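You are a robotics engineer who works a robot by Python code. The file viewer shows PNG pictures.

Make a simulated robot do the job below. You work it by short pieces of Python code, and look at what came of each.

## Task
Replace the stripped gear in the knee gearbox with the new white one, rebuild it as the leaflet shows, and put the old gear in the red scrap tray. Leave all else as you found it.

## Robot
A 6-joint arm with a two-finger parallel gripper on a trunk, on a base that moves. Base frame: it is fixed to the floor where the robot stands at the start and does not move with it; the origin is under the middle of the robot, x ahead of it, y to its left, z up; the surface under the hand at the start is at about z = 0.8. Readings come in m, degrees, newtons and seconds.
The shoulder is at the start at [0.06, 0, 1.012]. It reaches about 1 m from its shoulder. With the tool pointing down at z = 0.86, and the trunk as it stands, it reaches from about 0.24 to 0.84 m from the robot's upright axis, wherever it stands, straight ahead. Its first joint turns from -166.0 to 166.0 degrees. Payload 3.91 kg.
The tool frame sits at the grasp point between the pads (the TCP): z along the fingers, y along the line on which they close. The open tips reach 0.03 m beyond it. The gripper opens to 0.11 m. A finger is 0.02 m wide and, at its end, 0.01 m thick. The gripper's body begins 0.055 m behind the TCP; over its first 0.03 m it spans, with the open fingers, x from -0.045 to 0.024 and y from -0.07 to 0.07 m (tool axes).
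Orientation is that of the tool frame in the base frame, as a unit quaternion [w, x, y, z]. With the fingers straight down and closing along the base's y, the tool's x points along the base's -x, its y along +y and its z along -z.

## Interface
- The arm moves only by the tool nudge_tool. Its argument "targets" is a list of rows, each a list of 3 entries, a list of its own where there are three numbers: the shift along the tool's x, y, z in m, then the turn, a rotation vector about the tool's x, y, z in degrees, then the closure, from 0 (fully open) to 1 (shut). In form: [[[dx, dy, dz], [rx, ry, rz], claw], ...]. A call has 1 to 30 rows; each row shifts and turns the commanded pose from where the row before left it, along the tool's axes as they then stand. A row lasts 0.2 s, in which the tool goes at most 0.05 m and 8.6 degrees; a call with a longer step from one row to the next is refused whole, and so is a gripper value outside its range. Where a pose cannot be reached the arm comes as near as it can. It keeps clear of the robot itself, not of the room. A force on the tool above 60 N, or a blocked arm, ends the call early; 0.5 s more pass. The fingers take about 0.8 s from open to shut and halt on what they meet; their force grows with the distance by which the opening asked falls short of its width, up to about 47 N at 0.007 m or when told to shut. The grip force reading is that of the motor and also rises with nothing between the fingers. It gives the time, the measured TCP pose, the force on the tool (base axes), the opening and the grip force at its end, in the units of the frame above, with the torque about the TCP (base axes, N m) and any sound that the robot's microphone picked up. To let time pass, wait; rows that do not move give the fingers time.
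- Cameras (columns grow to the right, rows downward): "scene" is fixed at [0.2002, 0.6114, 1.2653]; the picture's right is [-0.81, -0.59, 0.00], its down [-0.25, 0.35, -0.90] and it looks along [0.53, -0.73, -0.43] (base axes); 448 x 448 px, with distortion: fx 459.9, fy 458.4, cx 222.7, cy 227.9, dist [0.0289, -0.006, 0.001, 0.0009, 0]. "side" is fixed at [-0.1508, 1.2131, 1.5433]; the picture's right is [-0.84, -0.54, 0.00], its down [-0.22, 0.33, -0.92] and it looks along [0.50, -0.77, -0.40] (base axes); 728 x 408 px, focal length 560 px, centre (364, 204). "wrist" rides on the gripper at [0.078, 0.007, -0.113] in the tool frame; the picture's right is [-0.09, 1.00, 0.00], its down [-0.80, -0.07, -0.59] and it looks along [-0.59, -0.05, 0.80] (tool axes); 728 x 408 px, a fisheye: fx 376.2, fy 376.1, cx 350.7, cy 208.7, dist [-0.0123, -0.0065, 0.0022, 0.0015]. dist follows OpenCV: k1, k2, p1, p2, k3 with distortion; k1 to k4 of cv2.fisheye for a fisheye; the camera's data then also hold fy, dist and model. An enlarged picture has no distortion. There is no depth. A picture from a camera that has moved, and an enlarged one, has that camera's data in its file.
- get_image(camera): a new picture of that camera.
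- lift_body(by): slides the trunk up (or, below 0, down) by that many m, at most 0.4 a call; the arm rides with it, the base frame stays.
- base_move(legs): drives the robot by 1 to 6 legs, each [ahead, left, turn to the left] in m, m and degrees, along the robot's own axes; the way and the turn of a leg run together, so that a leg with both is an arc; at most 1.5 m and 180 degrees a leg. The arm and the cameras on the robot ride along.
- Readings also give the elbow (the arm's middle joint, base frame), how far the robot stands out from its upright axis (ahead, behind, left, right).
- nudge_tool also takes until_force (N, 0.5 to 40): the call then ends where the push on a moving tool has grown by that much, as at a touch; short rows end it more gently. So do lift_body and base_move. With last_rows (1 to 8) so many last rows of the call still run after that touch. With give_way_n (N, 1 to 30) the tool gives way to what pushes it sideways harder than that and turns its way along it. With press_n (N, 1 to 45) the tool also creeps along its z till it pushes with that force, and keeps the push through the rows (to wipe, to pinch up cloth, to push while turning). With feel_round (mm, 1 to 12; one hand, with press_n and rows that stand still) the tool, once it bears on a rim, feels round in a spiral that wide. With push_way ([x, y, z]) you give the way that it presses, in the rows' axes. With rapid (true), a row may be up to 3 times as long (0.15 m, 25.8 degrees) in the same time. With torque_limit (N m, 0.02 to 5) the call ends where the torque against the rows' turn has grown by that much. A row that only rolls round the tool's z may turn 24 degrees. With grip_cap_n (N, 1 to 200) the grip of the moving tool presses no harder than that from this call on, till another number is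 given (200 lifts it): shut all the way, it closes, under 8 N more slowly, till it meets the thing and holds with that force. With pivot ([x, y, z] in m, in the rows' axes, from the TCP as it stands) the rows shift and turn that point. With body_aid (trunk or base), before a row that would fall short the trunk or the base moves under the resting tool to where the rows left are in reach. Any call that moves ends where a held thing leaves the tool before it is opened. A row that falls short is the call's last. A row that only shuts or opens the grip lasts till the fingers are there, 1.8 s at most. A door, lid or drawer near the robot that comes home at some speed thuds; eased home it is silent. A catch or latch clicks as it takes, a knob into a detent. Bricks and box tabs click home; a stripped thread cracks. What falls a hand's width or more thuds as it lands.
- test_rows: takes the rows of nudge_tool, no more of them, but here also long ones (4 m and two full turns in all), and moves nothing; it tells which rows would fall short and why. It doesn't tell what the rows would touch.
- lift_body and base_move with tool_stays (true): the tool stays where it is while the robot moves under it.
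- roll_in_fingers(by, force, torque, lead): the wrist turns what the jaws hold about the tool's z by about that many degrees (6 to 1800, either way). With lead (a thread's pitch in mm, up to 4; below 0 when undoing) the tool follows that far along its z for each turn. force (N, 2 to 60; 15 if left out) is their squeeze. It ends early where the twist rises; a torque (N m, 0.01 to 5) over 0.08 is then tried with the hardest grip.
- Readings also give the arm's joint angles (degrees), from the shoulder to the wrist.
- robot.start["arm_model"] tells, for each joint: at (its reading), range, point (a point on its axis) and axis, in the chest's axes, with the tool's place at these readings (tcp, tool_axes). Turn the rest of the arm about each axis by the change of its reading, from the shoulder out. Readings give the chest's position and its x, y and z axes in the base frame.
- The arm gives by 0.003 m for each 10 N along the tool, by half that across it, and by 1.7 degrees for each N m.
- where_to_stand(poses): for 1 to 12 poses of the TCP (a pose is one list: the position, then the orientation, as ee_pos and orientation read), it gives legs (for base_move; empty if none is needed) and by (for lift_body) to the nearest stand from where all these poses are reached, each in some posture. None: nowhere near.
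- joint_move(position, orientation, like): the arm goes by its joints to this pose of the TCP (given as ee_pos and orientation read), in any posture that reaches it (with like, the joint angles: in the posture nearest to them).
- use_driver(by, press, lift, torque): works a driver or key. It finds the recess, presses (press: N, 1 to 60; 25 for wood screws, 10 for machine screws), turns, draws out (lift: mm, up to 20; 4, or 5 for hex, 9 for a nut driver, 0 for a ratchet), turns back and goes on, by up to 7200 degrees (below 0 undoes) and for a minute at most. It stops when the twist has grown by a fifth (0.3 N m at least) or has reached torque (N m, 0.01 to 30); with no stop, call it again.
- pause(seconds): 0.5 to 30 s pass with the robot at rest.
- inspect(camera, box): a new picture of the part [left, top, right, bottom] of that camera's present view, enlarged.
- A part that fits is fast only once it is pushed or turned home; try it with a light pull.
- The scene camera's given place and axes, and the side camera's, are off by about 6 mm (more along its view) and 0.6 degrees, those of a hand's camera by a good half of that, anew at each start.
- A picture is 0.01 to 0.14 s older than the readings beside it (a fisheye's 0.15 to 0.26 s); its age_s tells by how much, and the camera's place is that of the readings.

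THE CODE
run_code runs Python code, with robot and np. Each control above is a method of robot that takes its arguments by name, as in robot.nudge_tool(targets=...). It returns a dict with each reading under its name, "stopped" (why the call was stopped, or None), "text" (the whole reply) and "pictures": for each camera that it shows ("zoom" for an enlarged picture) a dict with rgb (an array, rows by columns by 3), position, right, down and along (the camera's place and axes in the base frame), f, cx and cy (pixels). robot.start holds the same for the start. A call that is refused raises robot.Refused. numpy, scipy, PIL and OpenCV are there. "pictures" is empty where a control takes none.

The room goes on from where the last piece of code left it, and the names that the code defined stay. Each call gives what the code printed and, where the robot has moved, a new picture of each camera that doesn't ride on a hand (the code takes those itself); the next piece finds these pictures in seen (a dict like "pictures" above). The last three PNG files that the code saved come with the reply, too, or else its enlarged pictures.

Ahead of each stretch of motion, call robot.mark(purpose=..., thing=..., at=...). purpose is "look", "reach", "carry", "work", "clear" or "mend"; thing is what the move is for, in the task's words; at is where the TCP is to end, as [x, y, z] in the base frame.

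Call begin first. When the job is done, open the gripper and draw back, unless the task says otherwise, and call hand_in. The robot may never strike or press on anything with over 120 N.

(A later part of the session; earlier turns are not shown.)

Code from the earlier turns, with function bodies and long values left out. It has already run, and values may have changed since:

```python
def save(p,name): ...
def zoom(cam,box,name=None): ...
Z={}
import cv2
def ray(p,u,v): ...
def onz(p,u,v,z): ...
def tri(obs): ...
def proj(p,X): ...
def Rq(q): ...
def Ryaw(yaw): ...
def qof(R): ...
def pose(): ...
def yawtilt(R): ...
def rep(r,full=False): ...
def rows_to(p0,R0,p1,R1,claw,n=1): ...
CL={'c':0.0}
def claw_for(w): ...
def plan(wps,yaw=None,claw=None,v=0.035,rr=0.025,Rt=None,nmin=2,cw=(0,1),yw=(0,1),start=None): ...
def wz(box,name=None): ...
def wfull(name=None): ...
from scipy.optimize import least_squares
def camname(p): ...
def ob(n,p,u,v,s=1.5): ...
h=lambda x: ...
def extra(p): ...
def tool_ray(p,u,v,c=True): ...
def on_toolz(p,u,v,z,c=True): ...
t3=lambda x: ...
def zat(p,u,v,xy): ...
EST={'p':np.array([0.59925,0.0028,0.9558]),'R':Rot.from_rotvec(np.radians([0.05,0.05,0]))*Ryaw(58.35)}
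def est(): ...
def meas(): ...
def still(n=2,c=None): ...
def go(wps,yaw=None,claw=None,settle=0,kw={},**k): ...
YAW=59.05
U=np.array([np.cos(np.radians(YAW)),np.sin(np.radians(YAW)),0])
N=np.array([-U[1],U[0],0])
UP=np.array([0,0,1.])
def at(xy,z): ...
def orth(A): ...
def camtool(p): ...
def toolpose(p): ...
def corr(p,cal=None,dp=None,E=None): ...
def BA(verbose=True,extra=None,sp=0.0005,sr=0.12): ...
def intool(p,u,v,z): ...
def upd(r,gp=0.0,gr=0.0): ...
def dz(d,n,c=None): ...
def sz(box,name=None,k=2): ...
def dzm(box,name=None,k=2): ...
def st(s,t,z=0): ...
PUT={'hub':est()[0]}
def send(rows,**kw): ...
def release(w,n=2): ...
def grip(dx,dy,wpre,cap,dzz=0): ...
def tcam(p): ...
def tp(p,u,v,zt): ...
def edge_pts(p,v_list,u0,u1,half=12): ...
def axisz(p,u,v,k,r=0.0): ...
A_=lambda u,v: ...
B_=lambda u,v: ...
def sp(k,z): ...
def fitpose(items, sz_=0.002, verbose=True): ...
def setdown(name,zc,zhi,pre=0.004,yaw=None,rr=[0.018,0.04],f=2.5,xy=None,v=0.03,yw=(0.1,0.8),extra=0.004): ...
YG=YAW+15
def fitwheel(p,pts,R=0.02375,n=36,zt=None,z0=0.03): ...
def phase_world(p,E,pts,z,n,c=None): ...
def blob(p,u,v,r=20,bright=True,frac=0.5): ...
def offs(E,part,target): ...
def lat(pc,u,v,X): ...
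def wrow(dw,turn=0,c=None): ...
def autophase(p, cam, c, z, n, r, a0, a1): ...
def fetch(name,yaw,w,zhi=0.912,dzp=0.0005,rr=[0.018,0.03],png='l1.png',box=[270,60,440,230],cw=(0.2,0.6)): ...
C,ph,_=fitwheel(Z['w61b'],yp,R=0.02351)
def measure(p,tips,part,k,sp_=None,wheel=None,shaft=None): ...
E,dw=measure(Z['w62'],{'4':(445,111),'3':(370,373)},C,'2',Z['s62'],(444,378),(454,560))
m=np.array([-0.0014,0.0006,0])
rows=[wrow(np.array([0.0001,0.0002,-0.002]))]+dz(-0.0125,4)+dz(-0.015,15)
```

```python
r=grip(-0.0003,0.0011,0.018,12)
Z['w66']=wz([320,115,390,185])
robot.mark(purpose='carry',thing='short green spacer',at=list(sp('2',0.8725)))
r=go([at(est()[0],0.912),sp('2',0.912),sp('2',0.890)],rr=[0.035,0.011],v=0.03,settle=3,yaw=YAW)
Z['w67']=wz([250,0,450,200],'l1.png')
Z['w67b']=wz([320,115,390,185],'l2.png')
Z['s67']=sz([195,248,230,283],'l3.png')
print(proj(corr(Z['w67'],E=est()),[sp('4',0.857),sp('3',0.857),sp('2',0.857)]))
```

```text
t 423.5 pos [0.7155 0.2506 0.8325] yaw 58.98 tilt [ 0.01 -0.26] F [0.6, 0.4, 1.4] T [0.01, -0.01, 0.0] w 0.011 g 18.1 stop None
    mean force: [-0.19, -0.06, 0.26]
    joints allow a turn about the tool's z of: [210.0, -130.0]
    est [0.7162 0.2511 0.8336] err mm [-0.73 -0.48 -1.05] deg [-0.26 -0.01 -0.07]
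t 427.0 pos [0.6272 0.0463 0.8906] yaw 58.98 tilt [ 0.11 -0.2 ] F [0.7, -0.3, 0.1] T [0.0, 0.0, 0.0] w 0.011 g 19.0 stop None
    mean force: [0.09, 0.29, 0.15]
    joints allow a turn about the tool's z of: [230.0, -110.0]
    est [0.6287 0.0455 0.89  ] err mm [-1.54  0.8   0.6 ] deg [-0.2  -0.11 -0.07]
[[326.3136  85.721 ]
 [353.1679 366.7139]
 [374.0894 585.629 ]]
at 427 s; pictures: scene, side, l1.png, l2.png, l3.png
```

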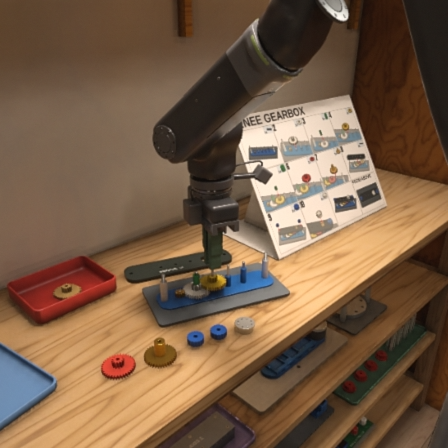

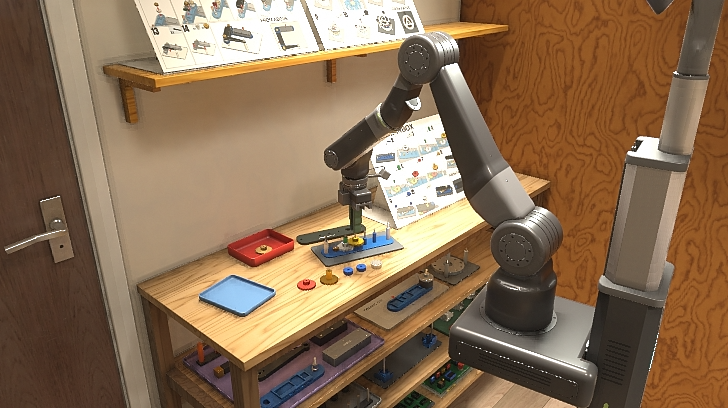

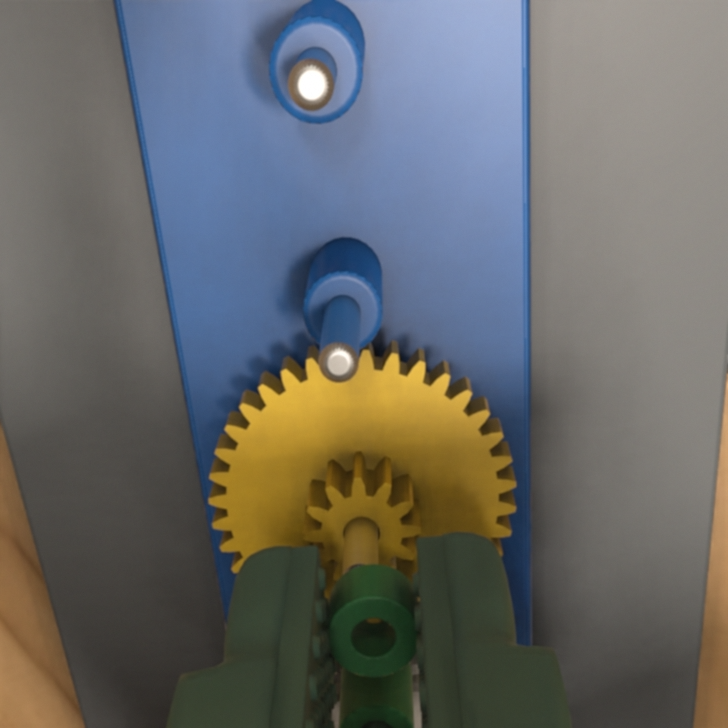

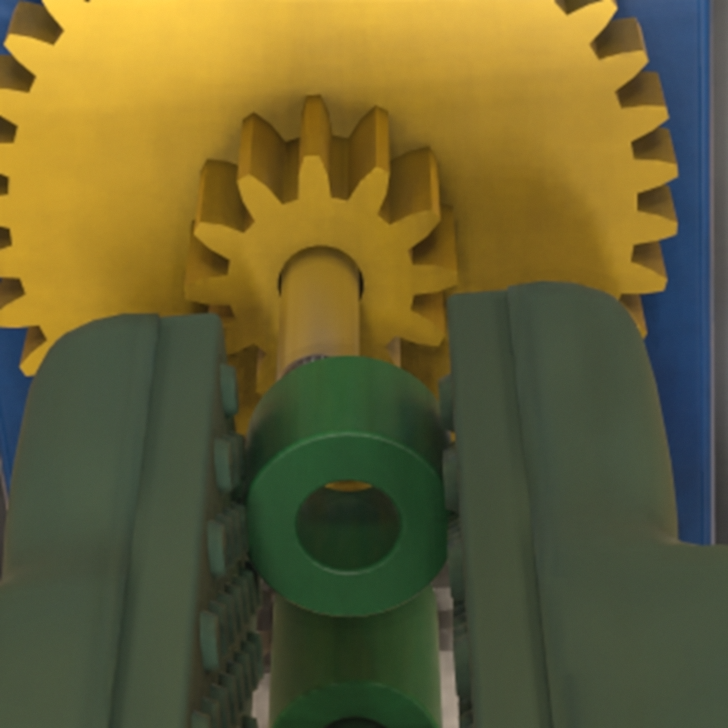

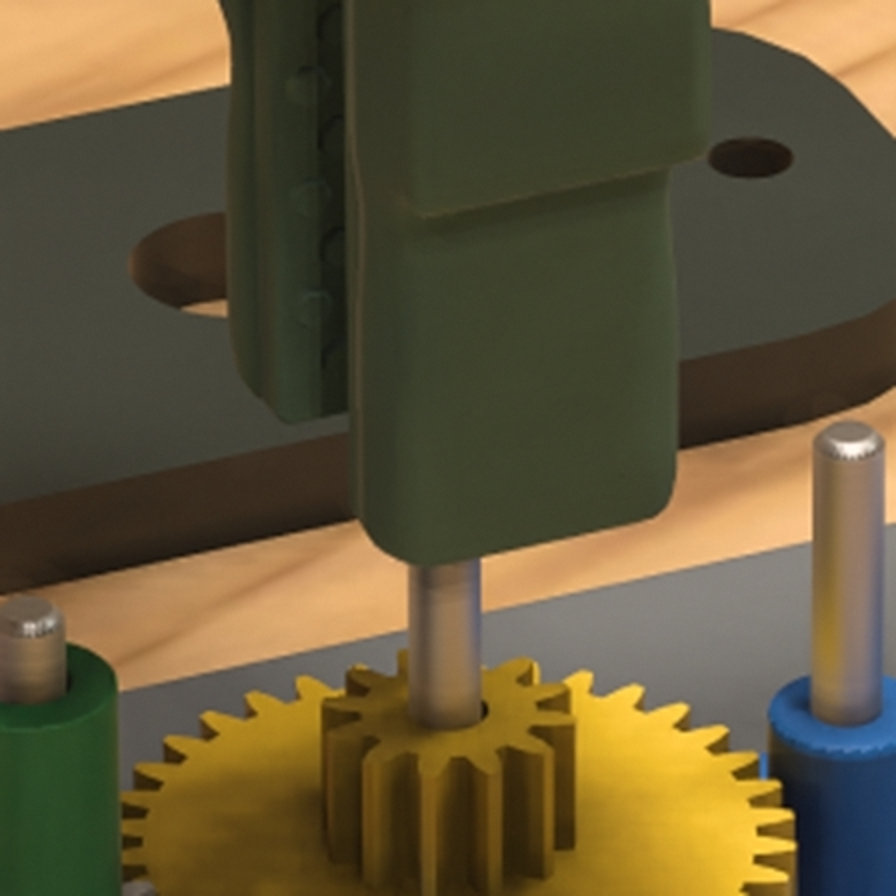

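```python
def circfit(p,u,v,zt,r0,dr=0.0007,angs=None,it=3):
    cam=tcam(p);c=onz(cam,u,v,zt)[:2];img=cv2.GaussianBlur(p['rgb'].astype(np.float32),(0,0),1.0);r=r0
    A=np.radians(np.arange(0,360,4) if angs is None else angs)
    for _ in range(it):
        rs=np.linspace(r-dr,r+dr,57);P=[];W=[]
        for a in A:
            X=np.c_[c[0]+rs*np.cos(a),c[1]+rs*np.sin(a),np.full(len(rs),zt)];uv=proj(cam,X).astype(np.float32)
            g=cv2.remap(img,uv[:,:1].copy(),uv[:,1:].copy(),cv2.INTER_LINEAR)[:,0];d=np.linalg.norm(g[4:]-g[:-4],axis=1);i=np.argmax(d)
            P.append(X[i+2,:2]);W.append(d[i])
        P=np.array(P);W=np.array(W)
        s=least_squares(lambda x:(np.linalg.norm(P-x[:2],axis=1)-x[2])*1000,np.r_[c,r],loss='cauchy',f_scale=0.06,x_scale=1e-3);c=s.x[:2];r=s.x[2];dr*=0.7
    return np.r_[c,zt],r,float(np.median(np.abs(s.fun)))
ao=np.r_[np.arange(-50,51,3),np.arange(130,231,3)]
for k,u,v,zt in [('w54b',349.5,466,0.0147),('w57b',349.5,574,0.0147),('w65b',367.5,519,0.021),('w67b',348.5,526.5,0.021)]:
    a=circfit(Z[k],u,v,zt,0.0029);b=circfit(Z[k],u,v,zt,0.00578,angs=ao)
    print(k,'bore',(a[0]*1000).round(2),round(a[1]*1000,3),round(a[2],3),'outer',(b[0]*1000).round(2),round(b[1]*1000,3),round(b[2],3))
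p=Z['w67'];b4=blob(p,312,84,frac=0.75);b3=blob(p,339,361,frac=0.75);print(b4,b3)
E=fitpose([(p,sp('4',0.857),b4[0],b4[1],1.0),(p,sp('3',0.857),b3[0],b3[1],1.0)],sz_=0.0015)
for zt in (0.020,0.021,0.022): offs(E,tp(Z['w67b'],348.5,526.5,zt),sp('2',0.857))
PH2=phase_world(Z['w67b'],E,[(312,155),(384,168),(441,209),(457,277),(444,337),(192,228),(242,178),(186,295)],0.8424,12)
```

```text
w54b bore [-0.44 -0.11 14.7 ] 2.859 0.023 outer [-0.44 -0.1  14.7 ] 5.801 0.038
w57b bore [-0.43 -0.14 14.7 ] 2.857 0.02 outer [-0.44 -0.12 14.7 ] 5.798 0.039
w65b bore [-0.78  0.9  21.  ] 2.906 0.024 outer [-0.76  0.91 21.  ] 5.84 0.014
w67b bore [-1.13 -0.23 21.  ] 2.952 0.021 outer [-1.3  -0.25 21.  ] 5.871 0.029
(311.52941176470586, 84.140522875817, 612) (339.2338204592902, 361.28810020876824, 479)
fit s 104.13 t 2.28 z 892.07 yaw 59.13 tilt [ 0.11 -0.19] res [-0.1 -0.3  0.2  0.4] sd z 0.67
target - part, tool axes (mm) [ 0.67 -1.63 15.08]
target - part, tool axes (mm) [ 1.26 -1.58 14.08]
target - part, tool axes (mm) [ 1.85 -1.54 13.08]
centre s,t 104.08 0.38 r 0.00882 phase to U -0.70 coh 0.98
at 427 s; pictures: none, as the robot has not moved
```

```python
Ekeep=E
print('yellow on axle');measure(Z['w63'],{'4':(434,124),'3':(357,394)},C,'2',Z['s63'],(455.5,440),(454.5,620))
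p=Z['w58'];E58=fitpose([(p,sp('2',0.857),323,243,1.0),(p,sp('1',0.857),354,545,1.0)],sz_=0.0015)
offs(E58,np.array([-0.00044,-0.0001,0.0147]),sp('1',0.857));print(circfit(p,354,517,0.0147,0.00578,angs=np.arange(-60,61,3)))
# finger edges in the scene pictures: hand's place across the view
for k,kk,uv,sh in [('s56','1',((312,400),(639,400)),(413.5,560)),('s57','1',((321,480),(649,480)),(415,650)),('s67','2',((350,420),(677,420)),(444,590))]:
    pc=corr(Z[k]);b,q=lat(pc,h(sh[0]),h(sh[1]),sp(kk,0));print(k,[round(lat(pc,h(u),h(v),sp(kk,0))[0]-b,2) for u,v in uv],q)
E=Ekeep
```

```text
yellow on axle
fit s 103.07 t 0.15 z 887.02 yaw 77.87 tilt [0.06 0.02] res [-0.1 -0.1  0.1  0.2] sd z 0.65
target - part, tool axes (mm) [-0.56 -0.28  1.25]
wrist: world [ 0.3967  0.4894 -1.2464] along U 0.62 N -0.09
scene along q 0.32 [0.7965 0.6046] wrist along q 0.61
fit s 133.55 t 0.51 z 866.89 yaw 58.94 tilt [-0.18  0.06] res [-0.1  0.   0.1 -0. ] sd z 0.54
target - part, tool axes (mm) [-0.02 -0.04 -4.81]
(array([-0.0014, -0.0002,  0.0147]), np.float64(0.006487981508925896), 0.0740591999637448)
s56 [6.44, -15.37] [0.7711 0.6367]
s57 [5.94, -16.01] [0.771  0.6368]
s67 [6.22, -15.93] [0.7964 0.6048]
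at 427 s; pictures: none, as the robot has not moved
```

```python
EST['p']=E[0].copy()
SS=np.array([-0.00058,-0.0002,0.020])
rows=[[[0.00058,-0.0008,0.0022],[0,0,0],1.0]]*2+still(3)
r=send(rows)
Z['w68']=wz([250,0,450,200],'l1.png')
Z['w68b']=wz([320,115,390,185],'l2.png')
def measure2(p,tips,part,k,**kw):
    g=proj(corr(p,E=est()),[sp(kk,0.867 if kk in 'AB' else 0.857) for kk in tips]);t={}
    for kk,(u,v) in zip(tips,g):
        a=cv2.GaussianBlur(p['rgb'].astype(np.float32).min(2),(0,0),5)-cv2.GaussianBlur(p['rgb'].astype(np.float32).min(2),(0,0),16)
        x0,y0=max(0,int(u)-35),max(0,int(v)-35);w_=a[y0:int(v)+36,x0:int(u)+36];j,i=np.unravel_index(np.argmax(w_),w_.shape);t[kk]=(x0+i,y0+j)
    print(t);return measure(p,t,part,k,**kw)
E,dw=measure2(Z['w68'],'43',SS,'2')
```

```text
t 428.1 pos [0.6286 0.0421 0.886 ] yaw 58.98 tilt [ 0.11 -0.2 ] F [-0.1, 0.3, 0.5] T [0.02, -0.03, 0.0] w 0.011 g 19.0 stop None
    mean force: [-0.08, 0.05, -0.08]
    joints allow a turn about the tool's z of: [230.0, -110.0]
    est [0.628  0.0448 0.8877] err mm [ 0.62 -2.66 -1.67] deg [-0.2  -0.11 -0.07]
{'4': (np.int64(337), np.int64(109)), '3': (np.int64(365), np.int64(383))}
fit s 102.16 t -0.59 z 887.87 yaw 59.13 tilt [ 0.12 -0.25] res [-0.1 -0.2  0.2  0.3] sd z 0.65
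target - part, tool axes (mm) [-1.35  1.31 10.86]
wrist: world [ -0.4102   1.7811 -10.8705] along U 1.32 N 1.27
at 428 s; pictures: scene, side, l1.png, l2.png
```

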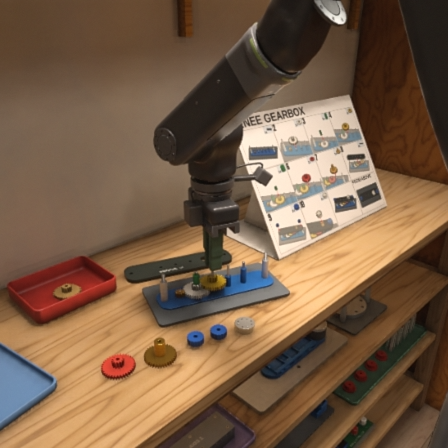

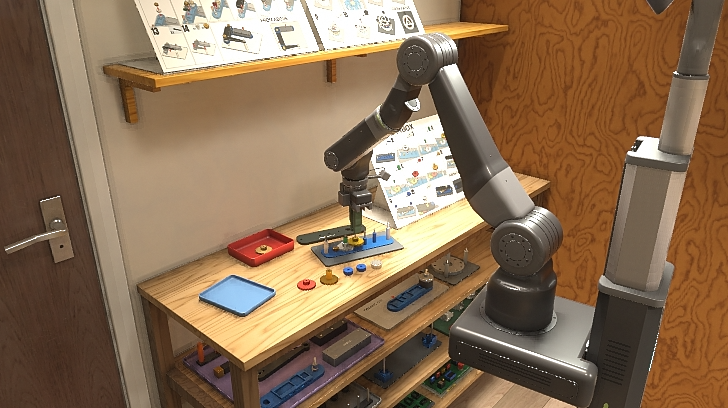

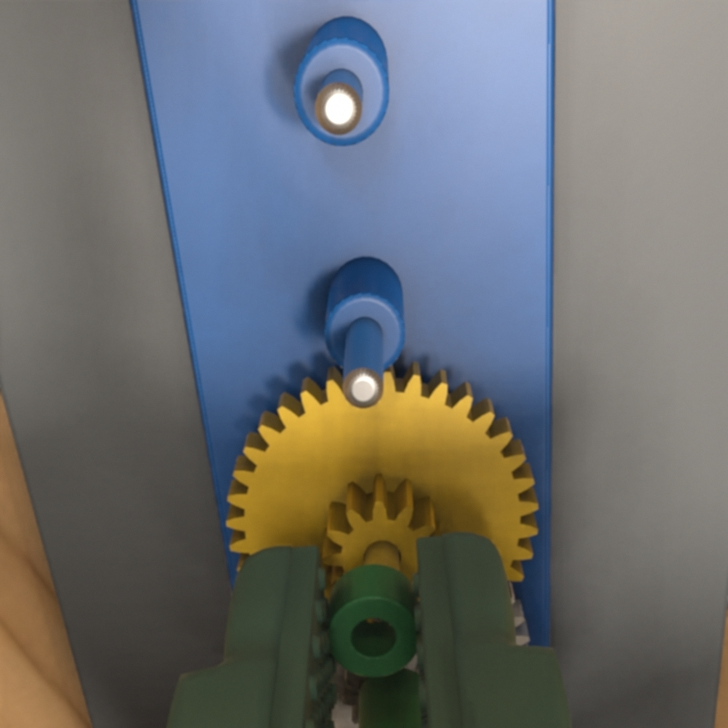

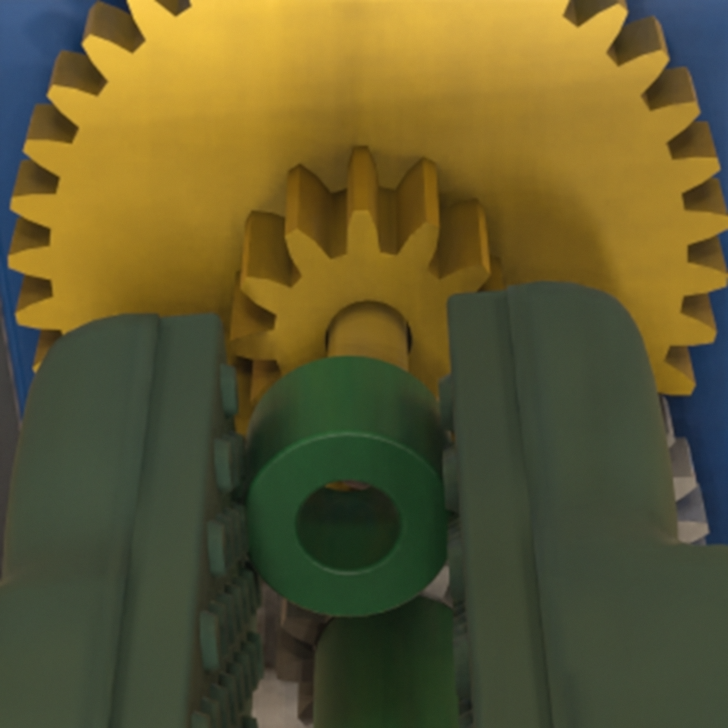

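```python
EST['p']=E[0].copy()
m=0.0010*U+0.00125*N
rows=[wrow(m*0.15-0.0009*UP)]*2+[wrow(m*0.14-0.0003*UP)]*5+still(1)+dz(-0.004,5)
r=send(rows+still(2),until_force=6)
Z['w69']=wz([250,0,450,200],'l1.png')
Z['w69b']=wz([320,115,390,185],'l2.png')
E,dw=measure2(Z['w69'],'43',SS,'2')
```

```text
t 429.6 pos [0.6279 0.0425 0.886 ] yaw 58.98 tilt [ 0.11 -0.2 ] F [0.2, 0.4, 2.8] T [0.06, 0.0, -0.02] w 0.011 g 17.9 stop stopped in row 5: the force on the tool changed by as much as was asked; the commanded pose now lies on the row's line, as far along as the tool got
    joints allow a turn about the tool's z of: [230.0, -110.0]
    stopped in row 5: the force on the tool changed by as much as was asked; the commanded pose now lies on the row's line, as far along as the tool got
    est [0.6286 0.0435 0.8865] err mm [-0.7  -1.03 -0.54] deg [-0.2  -0.11 -0.07]
{'4': (np.int64(338), np.int64(112)), '3': (np.int64(366), np.int64(387))}
fit s 101.98 t -0.74 z 886.96 yaw 59.09 tilt [ 0.09 -0.24] res [-0.1 -0.2  0.2  0.3] sd z 0.65
target - part, tool axes (mm) [-1.52  1.44  9.95]
wrist: world [-0.438   2.006  -9.9598] along U 1.50 N 1.41
at 430 s; pictures: scene, side, l1.png, l2.png
```

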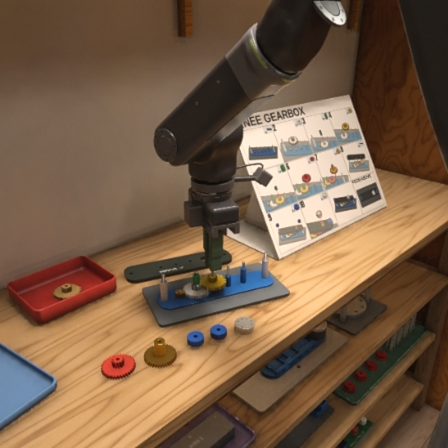

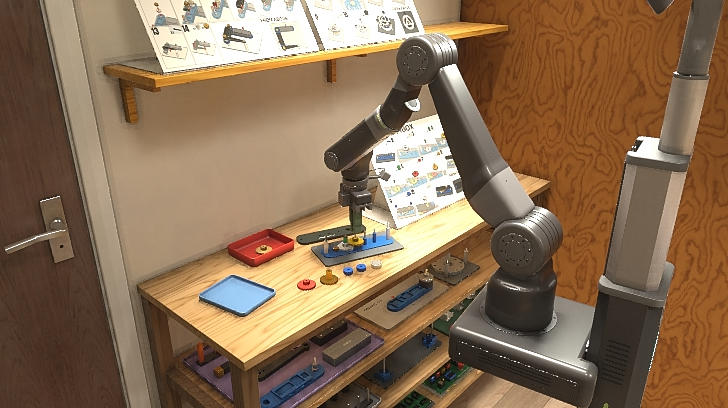

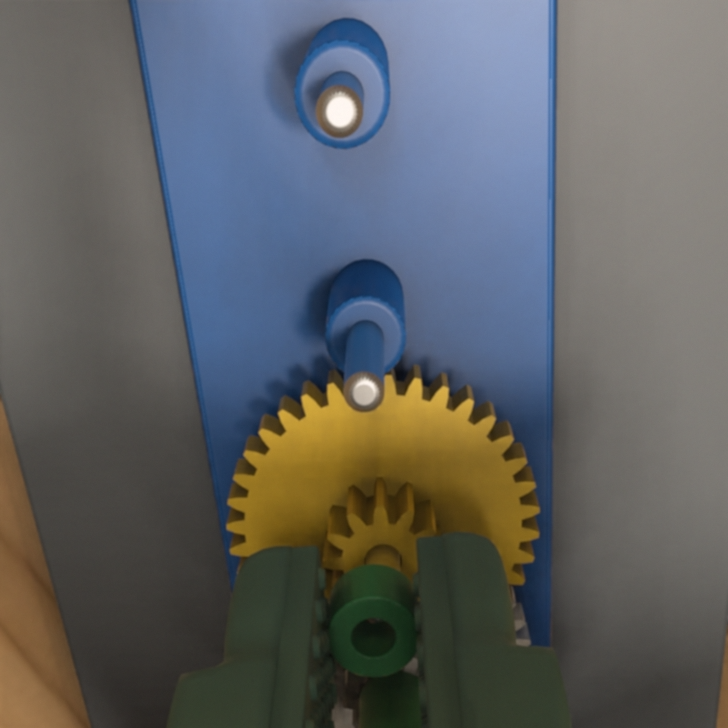

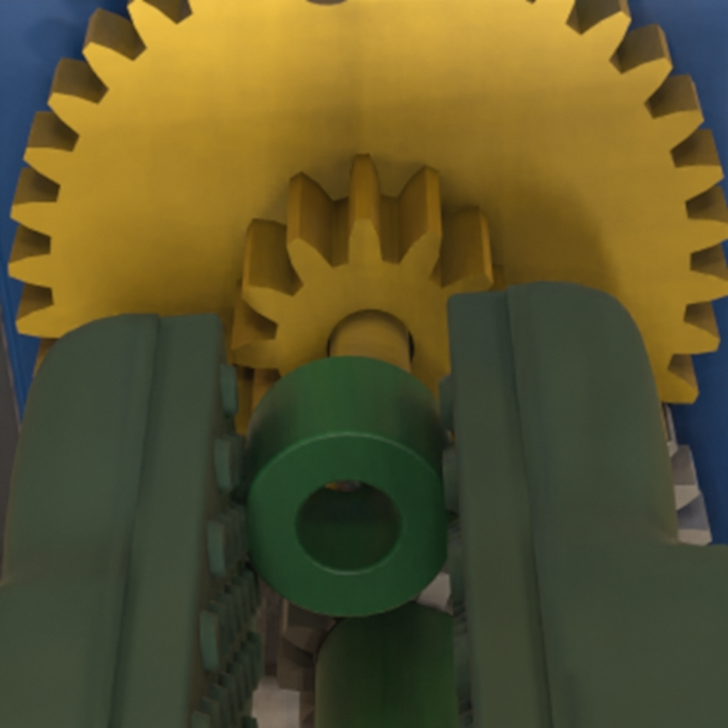

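```python
EST['p']=E[0].copy()
m=0.0010*U+0.0013*N
rows=[wrow(m*0.2+0.0009*UP)]+[wrow(m*0.2)]*4+still(3)
r=send(rows)
Z['w70']=wz([250,0,450,200],'l1.png')
Z['w70b']=wz([320,115,390,185],'l2.png')
E,dw=measure2(Z['w70'],'43',SS,'2')
```

```text
t 431.2 pos [0.628  0.0438 0.8854] yaw 58.98 tilt [ 0.11 -0.2 ] F [0.9, -0.6, 0.5] T [0.03, 0.01, 0.04] w 0.011 g 18.5 stop None
    mean force: [0.08, -0.09, 0.27]
    joints allow a turn about the tool's z of: [230.0, -110.0]
    est [0.6281 0.0447 0.8879] err mm [-0.08 -0.91 -2.46] deg [-0.2  -0.11 -0.07]
{'4': (np.int64(332), np.int64(109)), '3': (np.int64(361), np.int64(383))}
fit s 102.34 t -0.14 z 887.22 yaw 59.13 tilt [ 0.09 -0.17] res [-0.1 -0.3  0.1  0.4] sd z 0.65
target - part, tool axes (mm) [-1.14  0.82 10.22]
wrist: world [ -0.1027   1.3667 -10.2229] along U 1.12 N 0.79
at 431 s; pictures: scene, side, l1.png, l2.png
```

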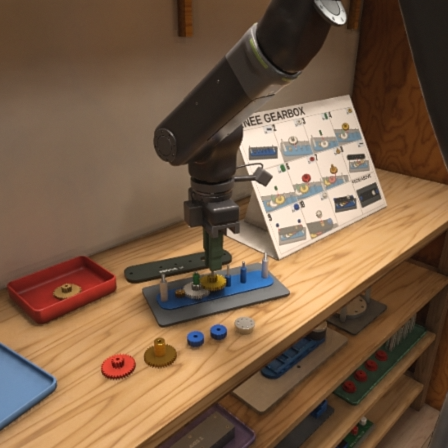

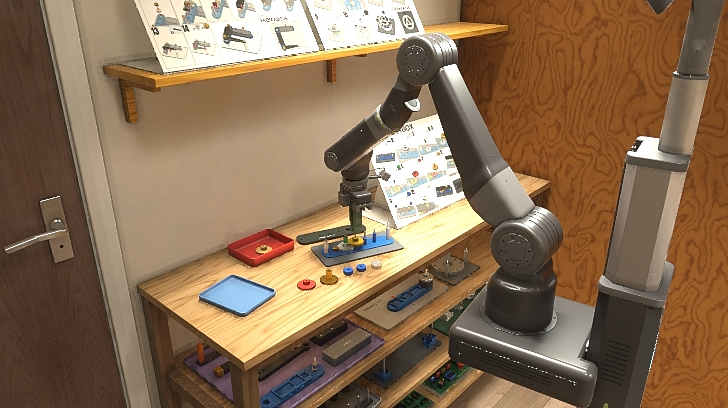

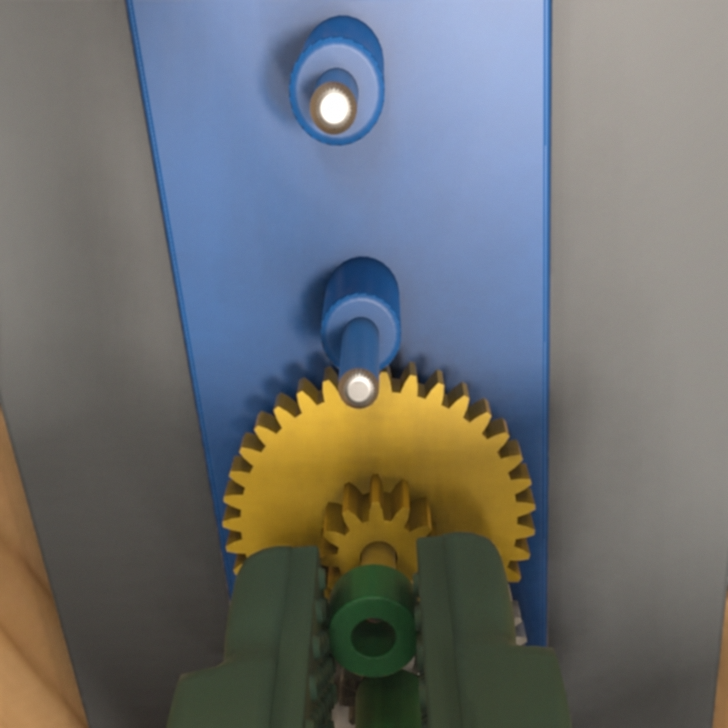

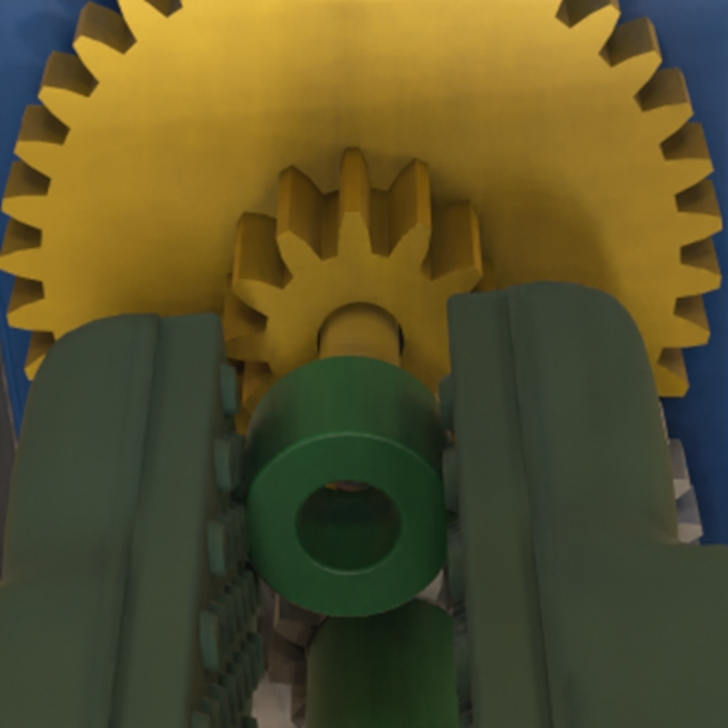

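```python
EST['p']=E[0].copy()
m=0.00065*U+0.0008*N
rows=[wrow(m/3)]*3+still(1)+dz(-0.002,4)+dz(-0.003,3)
r=send(rows+still(2),until_force=6)
Z['w71']=wz([250,0,450,200],'l1.png')
Z['w71b']=wz([320,115,390,185],'l2.png')
E,dw=measure2(Z['w71'],'43',SS,'2')
```

```text
t 434.0 pos [0.6276 0.0454 0.8809] yaw 58.98 tilt [ 0.17 -0.3 ] F [1.1, -0.8, 0.1] T [-0.02, -0.09, 0.02] w 0.011 g 19.3 stop None
    mean force: [1.7, -0.22, 0.39]
    joints allow a turn about the tool's z of: [230.0, -110.0]
    est [0.628  0.0448 0.8822] err mm [-0.39  0.64 -1.32] deg [-0.3  -0.17 -0.07]
{'4': (np.int64(320), np.int64(103)), '3': (np.int64(351), np.int64(386))}
fit s 103.60 t 0.59 z 882.65 yaw 58.89 tilt [ 0.15 -0.22] res [ 0.1 -0.3 -0.1  0.5] sd z 0.61
target - part, tool axes (mm) [0.13 0.12 5.65]
wrist: world [-0.1574 -0.0684 -5.6537] along U -0.14 N 0.10
at 434 s; pictures: scene, side, l1.png, l2.png
```

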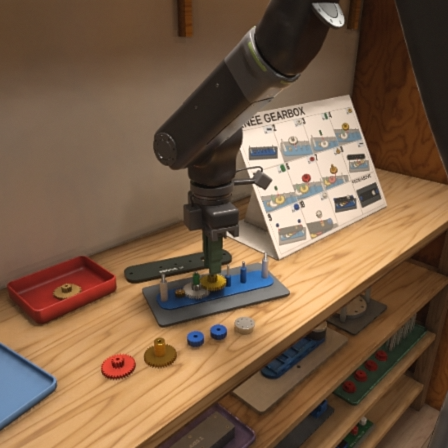

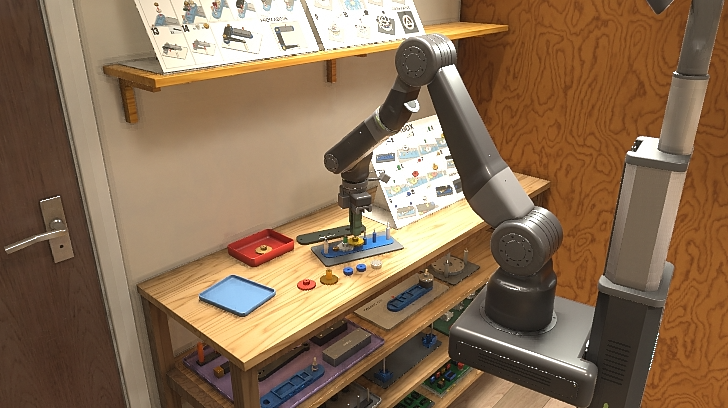

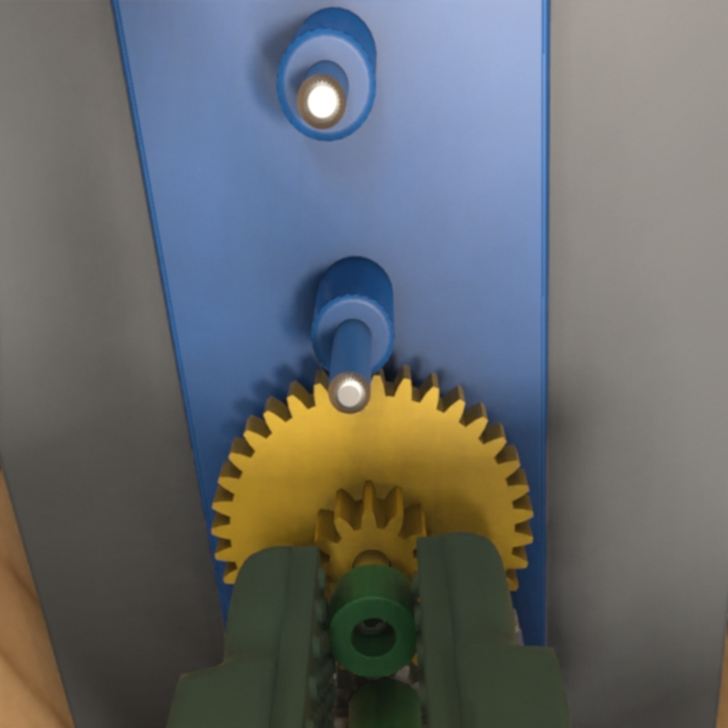

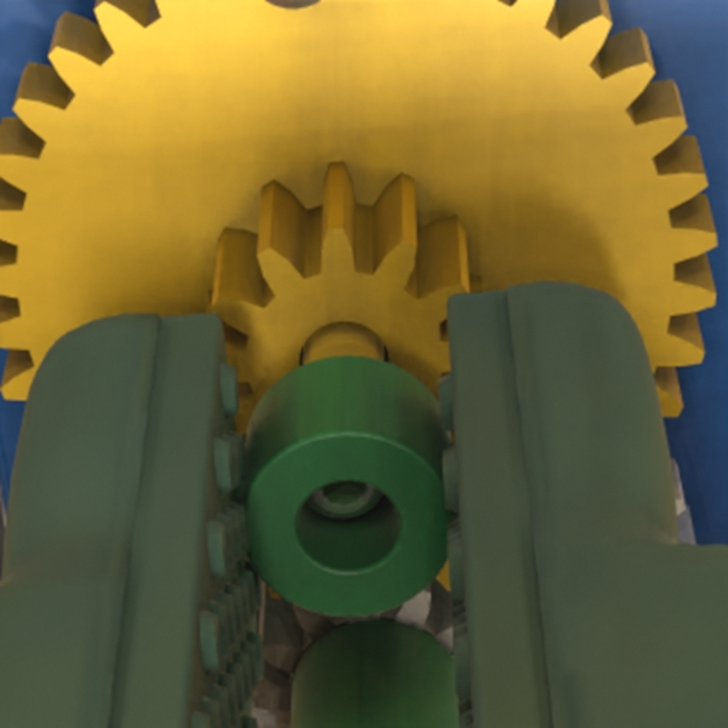

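```python
EST['p']=E[0].copy()
rows=[wrow(np.array([0.0002,0,-0.003]))]+dz(-0.003,1)+dz(-0.008,8)
r=send(rows,until_force=4.5)
Z['w72']=wz([270,60,440,230],'l2.png')
assert r['stopped'] and abs(est()[0][2]-0.872)<0.003
EST['p'][2]=0.5*(EST['p'][2]+0.872)
robot.mark(purpose='clear',thing='short green spacer',at=list(sp('2',0.90)))
r=send(release(0.028,1))
robot.mark(purpose='reach',thing='red gear',at=list(PUT['red']))
Z['w73']=fetch('red',YG,0.032,rr=[0.015,0.03])
Z['s73']=sz([180,255,240,315],'l3.png')
```

```text
t 436.5 pos [0.6278 0.0447 0.8706] yaw 58.98 tilt [ 0.17 -0.3 ] F [2.4, 0.1, -0.6] T [0.02, -0.03, -0.01] w 0.011 g 17.9 stop stopped in row 10: the force on the tool changed by as much as was asked; the commanded pose now lies on the row's line, as far along as the tool got
    joints allow a turn about the tool's z of: [230.0, -110.0]
    stopped in row 10: the force on the tool changed by as much as was asked; the commanded pose now lies on the row's line, as far along as the tool got
    est [0.6286 0.0453 0.8706] err mm [-0.78 -0.55  0.  ] deg [-0.3  -0.17 -0.07]
t 437.0 pos [0.6265 0.0452 0.8707] yaw 58.98 tilt [ 0.11 -0.2 ] F [0.4, 0.2, 0.3] T [-0.01, -0.03, 0.06] w 0.0282 g 0.0 stop None
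    mean force: [1.23, -0.42, -0.22]
    joints allow a turn about the tool's z of: [230.0, -110.0]
    est [0.6286 0.0453 0.8713] err mm [-2.08 -0.05 -0.6 ] deg [-0.2  -0.11 -0.07]
t 440.7 pos [0.6254 0.2694 0.8361] yaw 74.15 tilt [ 0.05 -0.25] F [0.4, 0.2, -0.1] T [-0.03, -0.04, -0.03] w 0.032 g 0.1 stop None
    mean force: [0.04, 0.05, 0.17]
    joints allow a turn about the tool's z of: [220.0, -120.0]
    est [0.6244 0.2708 0.8386] err mm [ 1.   -1.41 -2.5 ] deg [-0.25 -0.05  0.1 ]
at 441 s; pictures: scene, side, l2.png, l1.png, l3.png
```

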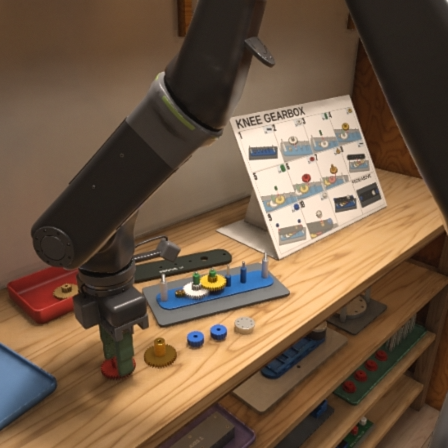

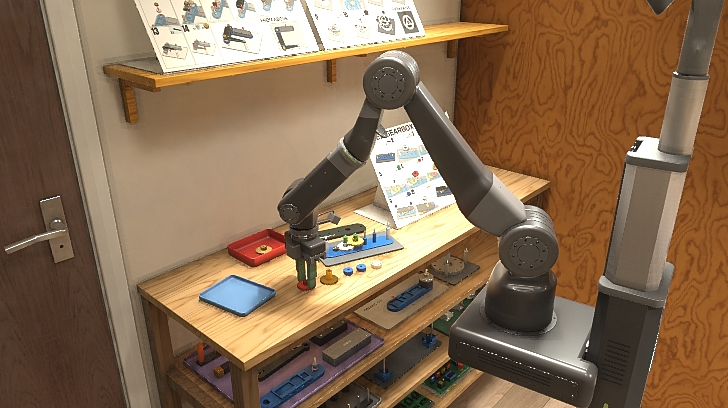

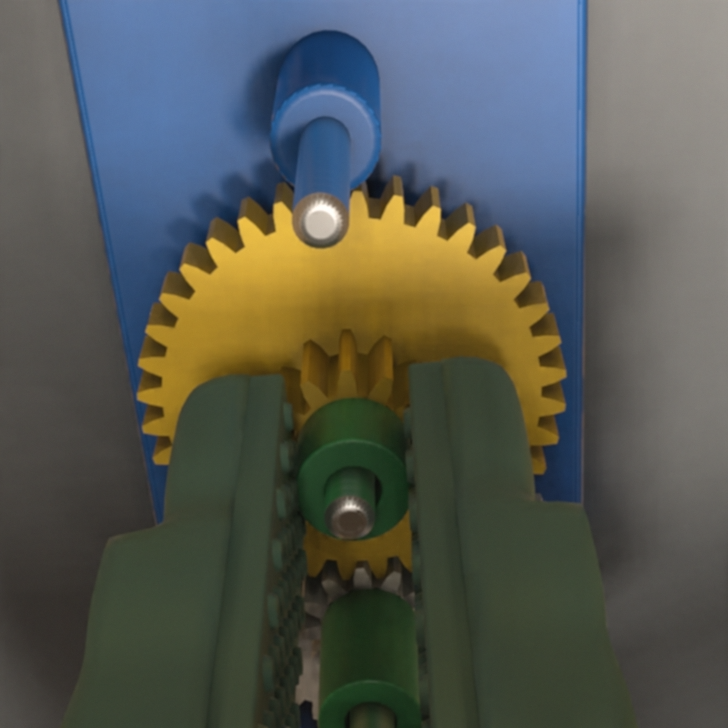

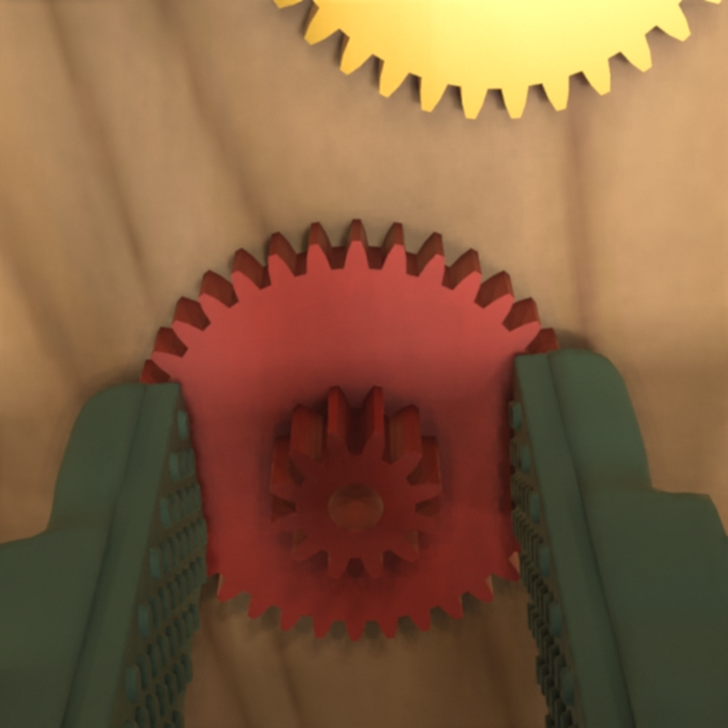

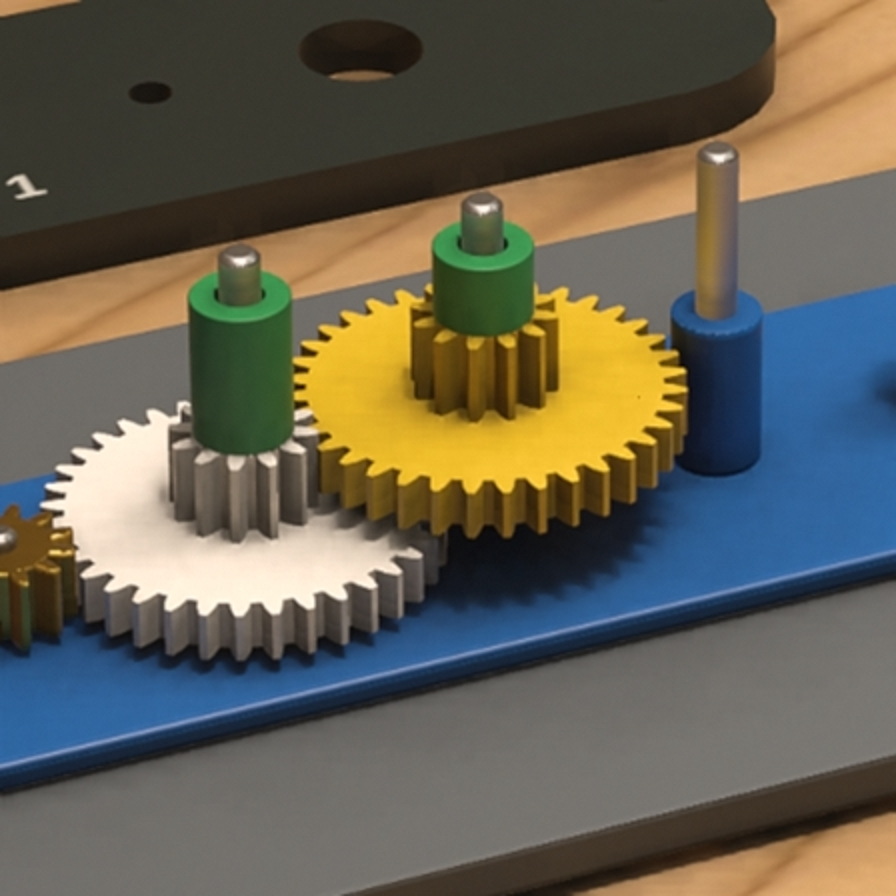

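```python
C_,ph,_=fitwheel(Z['w73'],[(357,241),(397,245),(436,255),(474,272),(316,244),(277,255),(240,273),(357,640),(323,637),(391,638),(424,631),(289,630)],R=0.02351)
r=grip(float(C_[0]),float(C_[1]),0.023,18)
Z['w74']=wz([270,60,440,230])
def hover(T,yaw,zhi,side=np.array([0,0.001,0]),rr=[0.03,0.01]):
    A_=T+side*3+0.006*UP
    rows=plan([at(est()[0],zhi),at(A_,zhi),A_],yaw,None,start=est(),rr=rr,v=0.032,yw=(0.2,0.7))
    R1=Ryaw(yaw);d=R1.inv().apply((T+side*0.3-A_)/5)
    rows+=[[[float(x) for x in d],[0,0,0],CL['c']]]*5
    rows+=still(min(3,30-len(rows)))
    return send(rows)
robot.mark(purpose='carry',thing='red gear',at=list(sp('3',0.8698)))
r=hover(sp('3',0.8945),68.9,0.918)
Z['w75']=wz([260,0,460,200],'l1.png')
Z['w75b']=wz([270,60,440,230],'l3.png')
Z['s75']=sz([203,240,253,290],'l2.png')
print(proj(corr(Z['w75'],E=est()),[sp('B',0.867),sp('4',0.857),sp('3',0.857)]))
print(autophase(Z['w75b'],tcam(Z['w75b']),[0,0],0.0283,36,0.0225,-30,30))
```

```text
centre mm [-0.73  0.21 26.87] r 24.05 phase 4.80 rms 0.10
t 443.0 pos [0.6254 0.2712 0.837 ] yaw 74.15 tilt [ 0.05 -0.25] F [0.2, -0.6, 0.2] T [0.02, -0.03, 0.0] w 0.0125 g 14.9 stop None
    mean force: [0.18, -0.03, 0.17]
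    joints allow a turn about the tool's z of: [220.0, -120.0]
    est [0.6244 0.2716 0.8386] err mm [ 1.   -0.37 -1.6 ] deg [-0.25 -0.05  0.1 ]
t 447.5 pos [0.6125 0.0187 0.8931] yaw 68.81 tilt [-0.03 -0.16] F [-1.0, 0.0, 0.8] T [0.04, -0.04, 0.03] w 0.0125 g 15.1 stop None
    mean force: [-0.11, -0.22, -0.09]
    joints allow a turn about the tool's z of: [250.0, -90.0]
    est [0.6133 0.0201 0.8945] err mm [-0.81 -1.37 -1.4 ] deg [-0.16  0.03 -0.09]
[[401.7696 -72.4591]
 [355.6315 354.7009]
 [334.9163 569.3684]]
(np.float64(-2.3878410354433894), np.float64(43.403679708136345))
at 448 s; pictures: scene, side, l1.png, l3.png, l2.png
```

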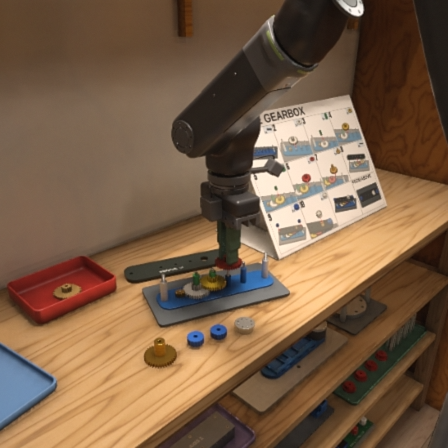

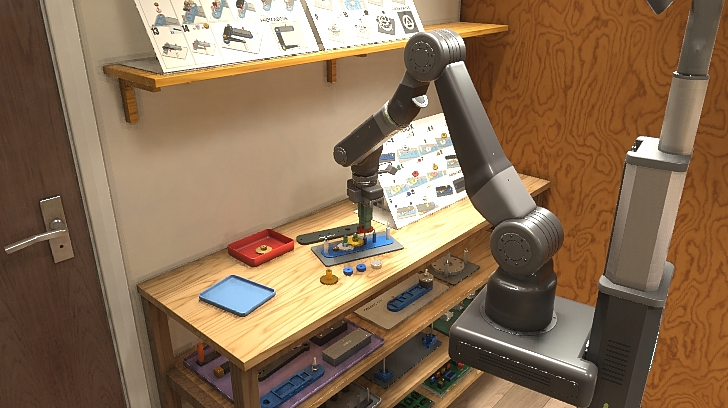

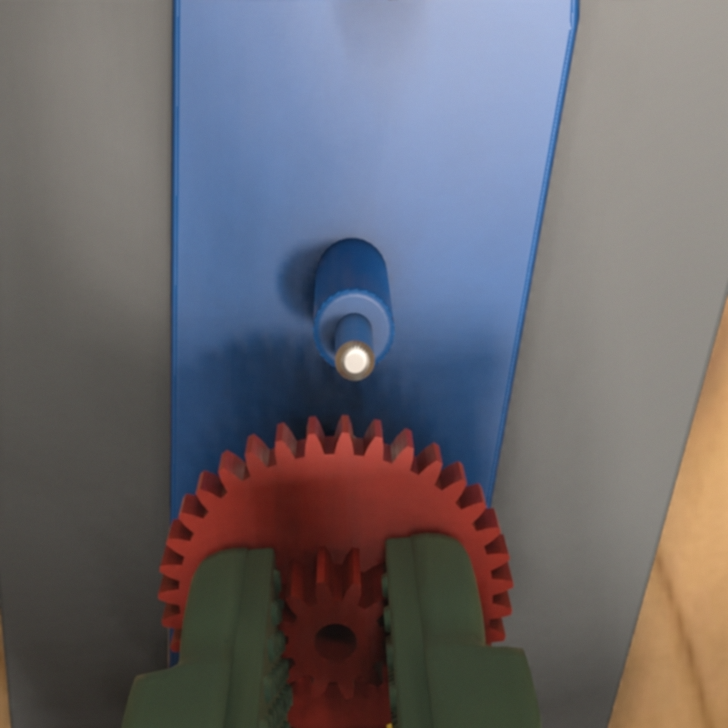

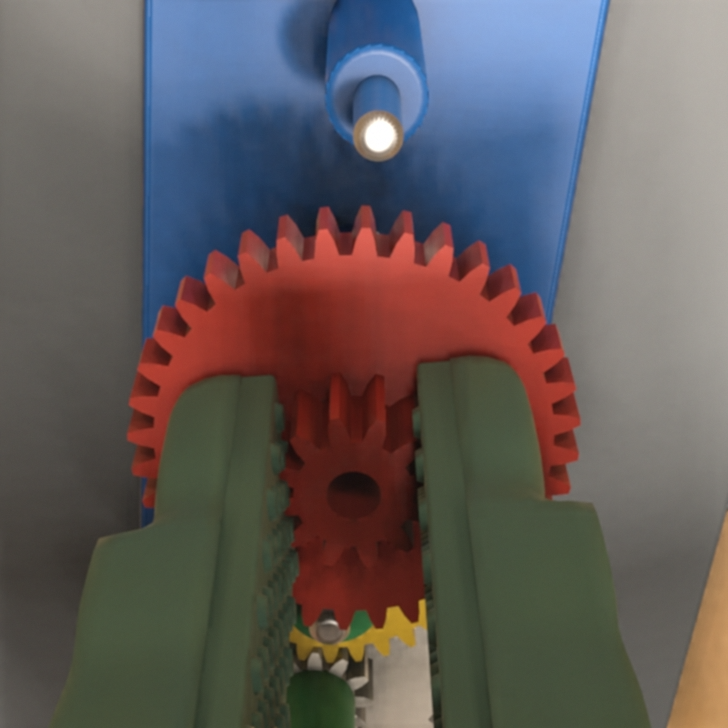

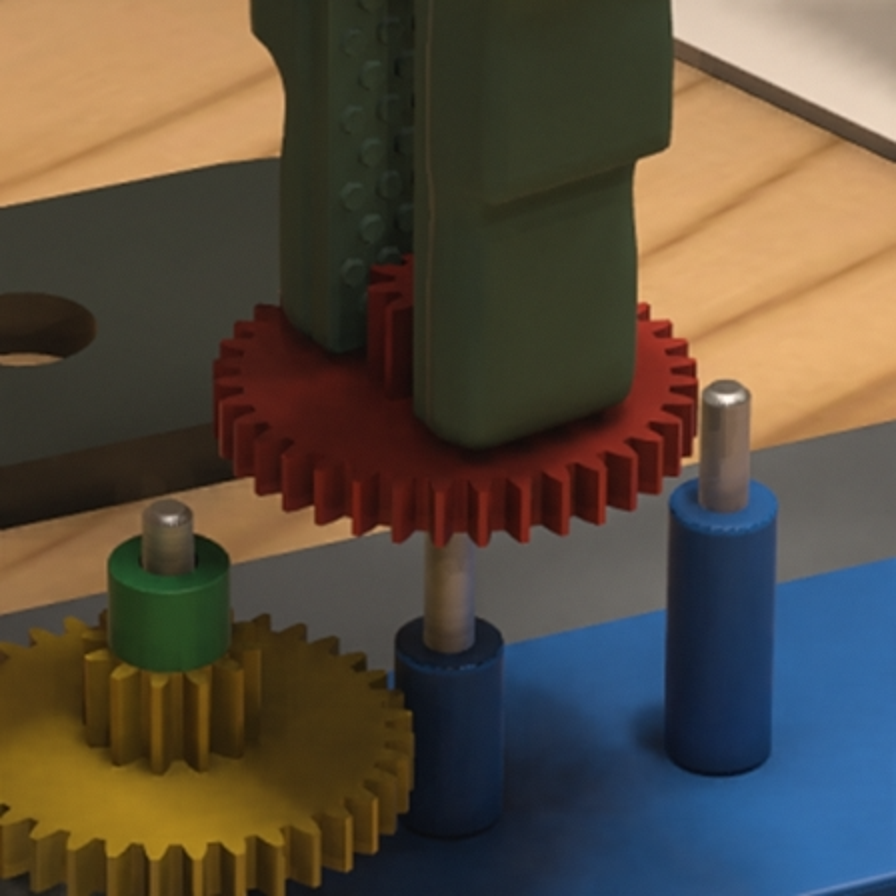

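```python
p=Z['w75b'];b4=blob(p,379,135,frac=0.75)
E=fitpose([(p,sp('4',0.857),b4[0],b4[1],1.0),(p,sp('2',0.857),327,631,1.5)],sz_=0.0015)
CR,ph,_=fitwheel(p,[(365,229),(406,234),(445,246),(482,265),(324,230),(284,239),(247,255),(213,278),(343,629),(378,628),(412,622),(309,623)],R=0.02351)
print(tp(p,353.5,494,CR[2]-0.0099)*1000)
d=offs(E,CR,sp('3',0.857));dw=E[1].apply(d);print('world',dw*1000,'U',dw@U*1000,'N',dw@N*1000)
pc=corr(Z['s75']);a,q=lat(pc,h((213+698)/2),h(385),sp('3',0));b,_=lat(pc,h(449.5),h(590),sp('3',0));print('scene along q',b-a,q,'wrist',dw[:2]@q*1000)
print('tooth to U',(yawtilt(E[1])[0]-YAW+2.39)%10,'wanted',(5-PH2/3)%10)
```

```text
fit s 74.05 t 0.84 z 893.42 yaw 69.33 tilt [-0.05 -0.15] res [-0.2 -0.   0.4  0. ] sd z 0.58
centre mm [ 0.12  0.18 27.89] r 23.87 phase -2.34 rms 0.12
[ 0.3297 -0.1101 17.9945]
target - part, tool axes (mm) [-0.1  -0.59  8.52]
world [ 0.5822 -0.1371 -8.5239] U 0.18187198589287218 N -0.56979067356543
scene along q 0.5095685678182408 [0.8201 0.5722] wrist 0.39906052546760457
tooth to U 2.6696895917319665 wanted 5.232317227121721
at 448 s; pictures: none, as the robot has not moved
```

```python
EST['p']=E[0].copy()
m=np.array([0.0006,-0.0001,0])
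rows=[wrow(m/3-0.0005*UP,turn=-2.56/3)]*3+dz(-0.003,5)+dz(-0.003,3)
r=send(rows+still(2),until_force=6)
Z['w76']=wz([270,60,440,230],'l1.png')
Z['s76']=sz([203,240,253,290],'l2.png')
print(autophase(Z['w76'],tcam(Z['w76']),[0,0],0.028,36,0.0225,-30,30))
```

```text
t 450.3 pos [0.6122 0.0202 0.8861] yaw 71.45 tilt [-0.19 -0.13] F [-1.5, -1.8, 0.5] T [-0.09, 0.08, -0.03] w 0.0125 g 14.6 stop None
    mean force: [-1.88, -2.32, 0.78]
    joints allow a turn about the tool's z of: [250.0, -90.0]
    est [0.6136 0.0199 0.8859] err mm [-1.36  0.26  0.18] deg [-0.13  0.19 -0.01]
(np.float64(-2.3887176470192037), np.float64(47.22186832728835))
at 450 s; pictures: scene, side, l1.png, l2.png
```

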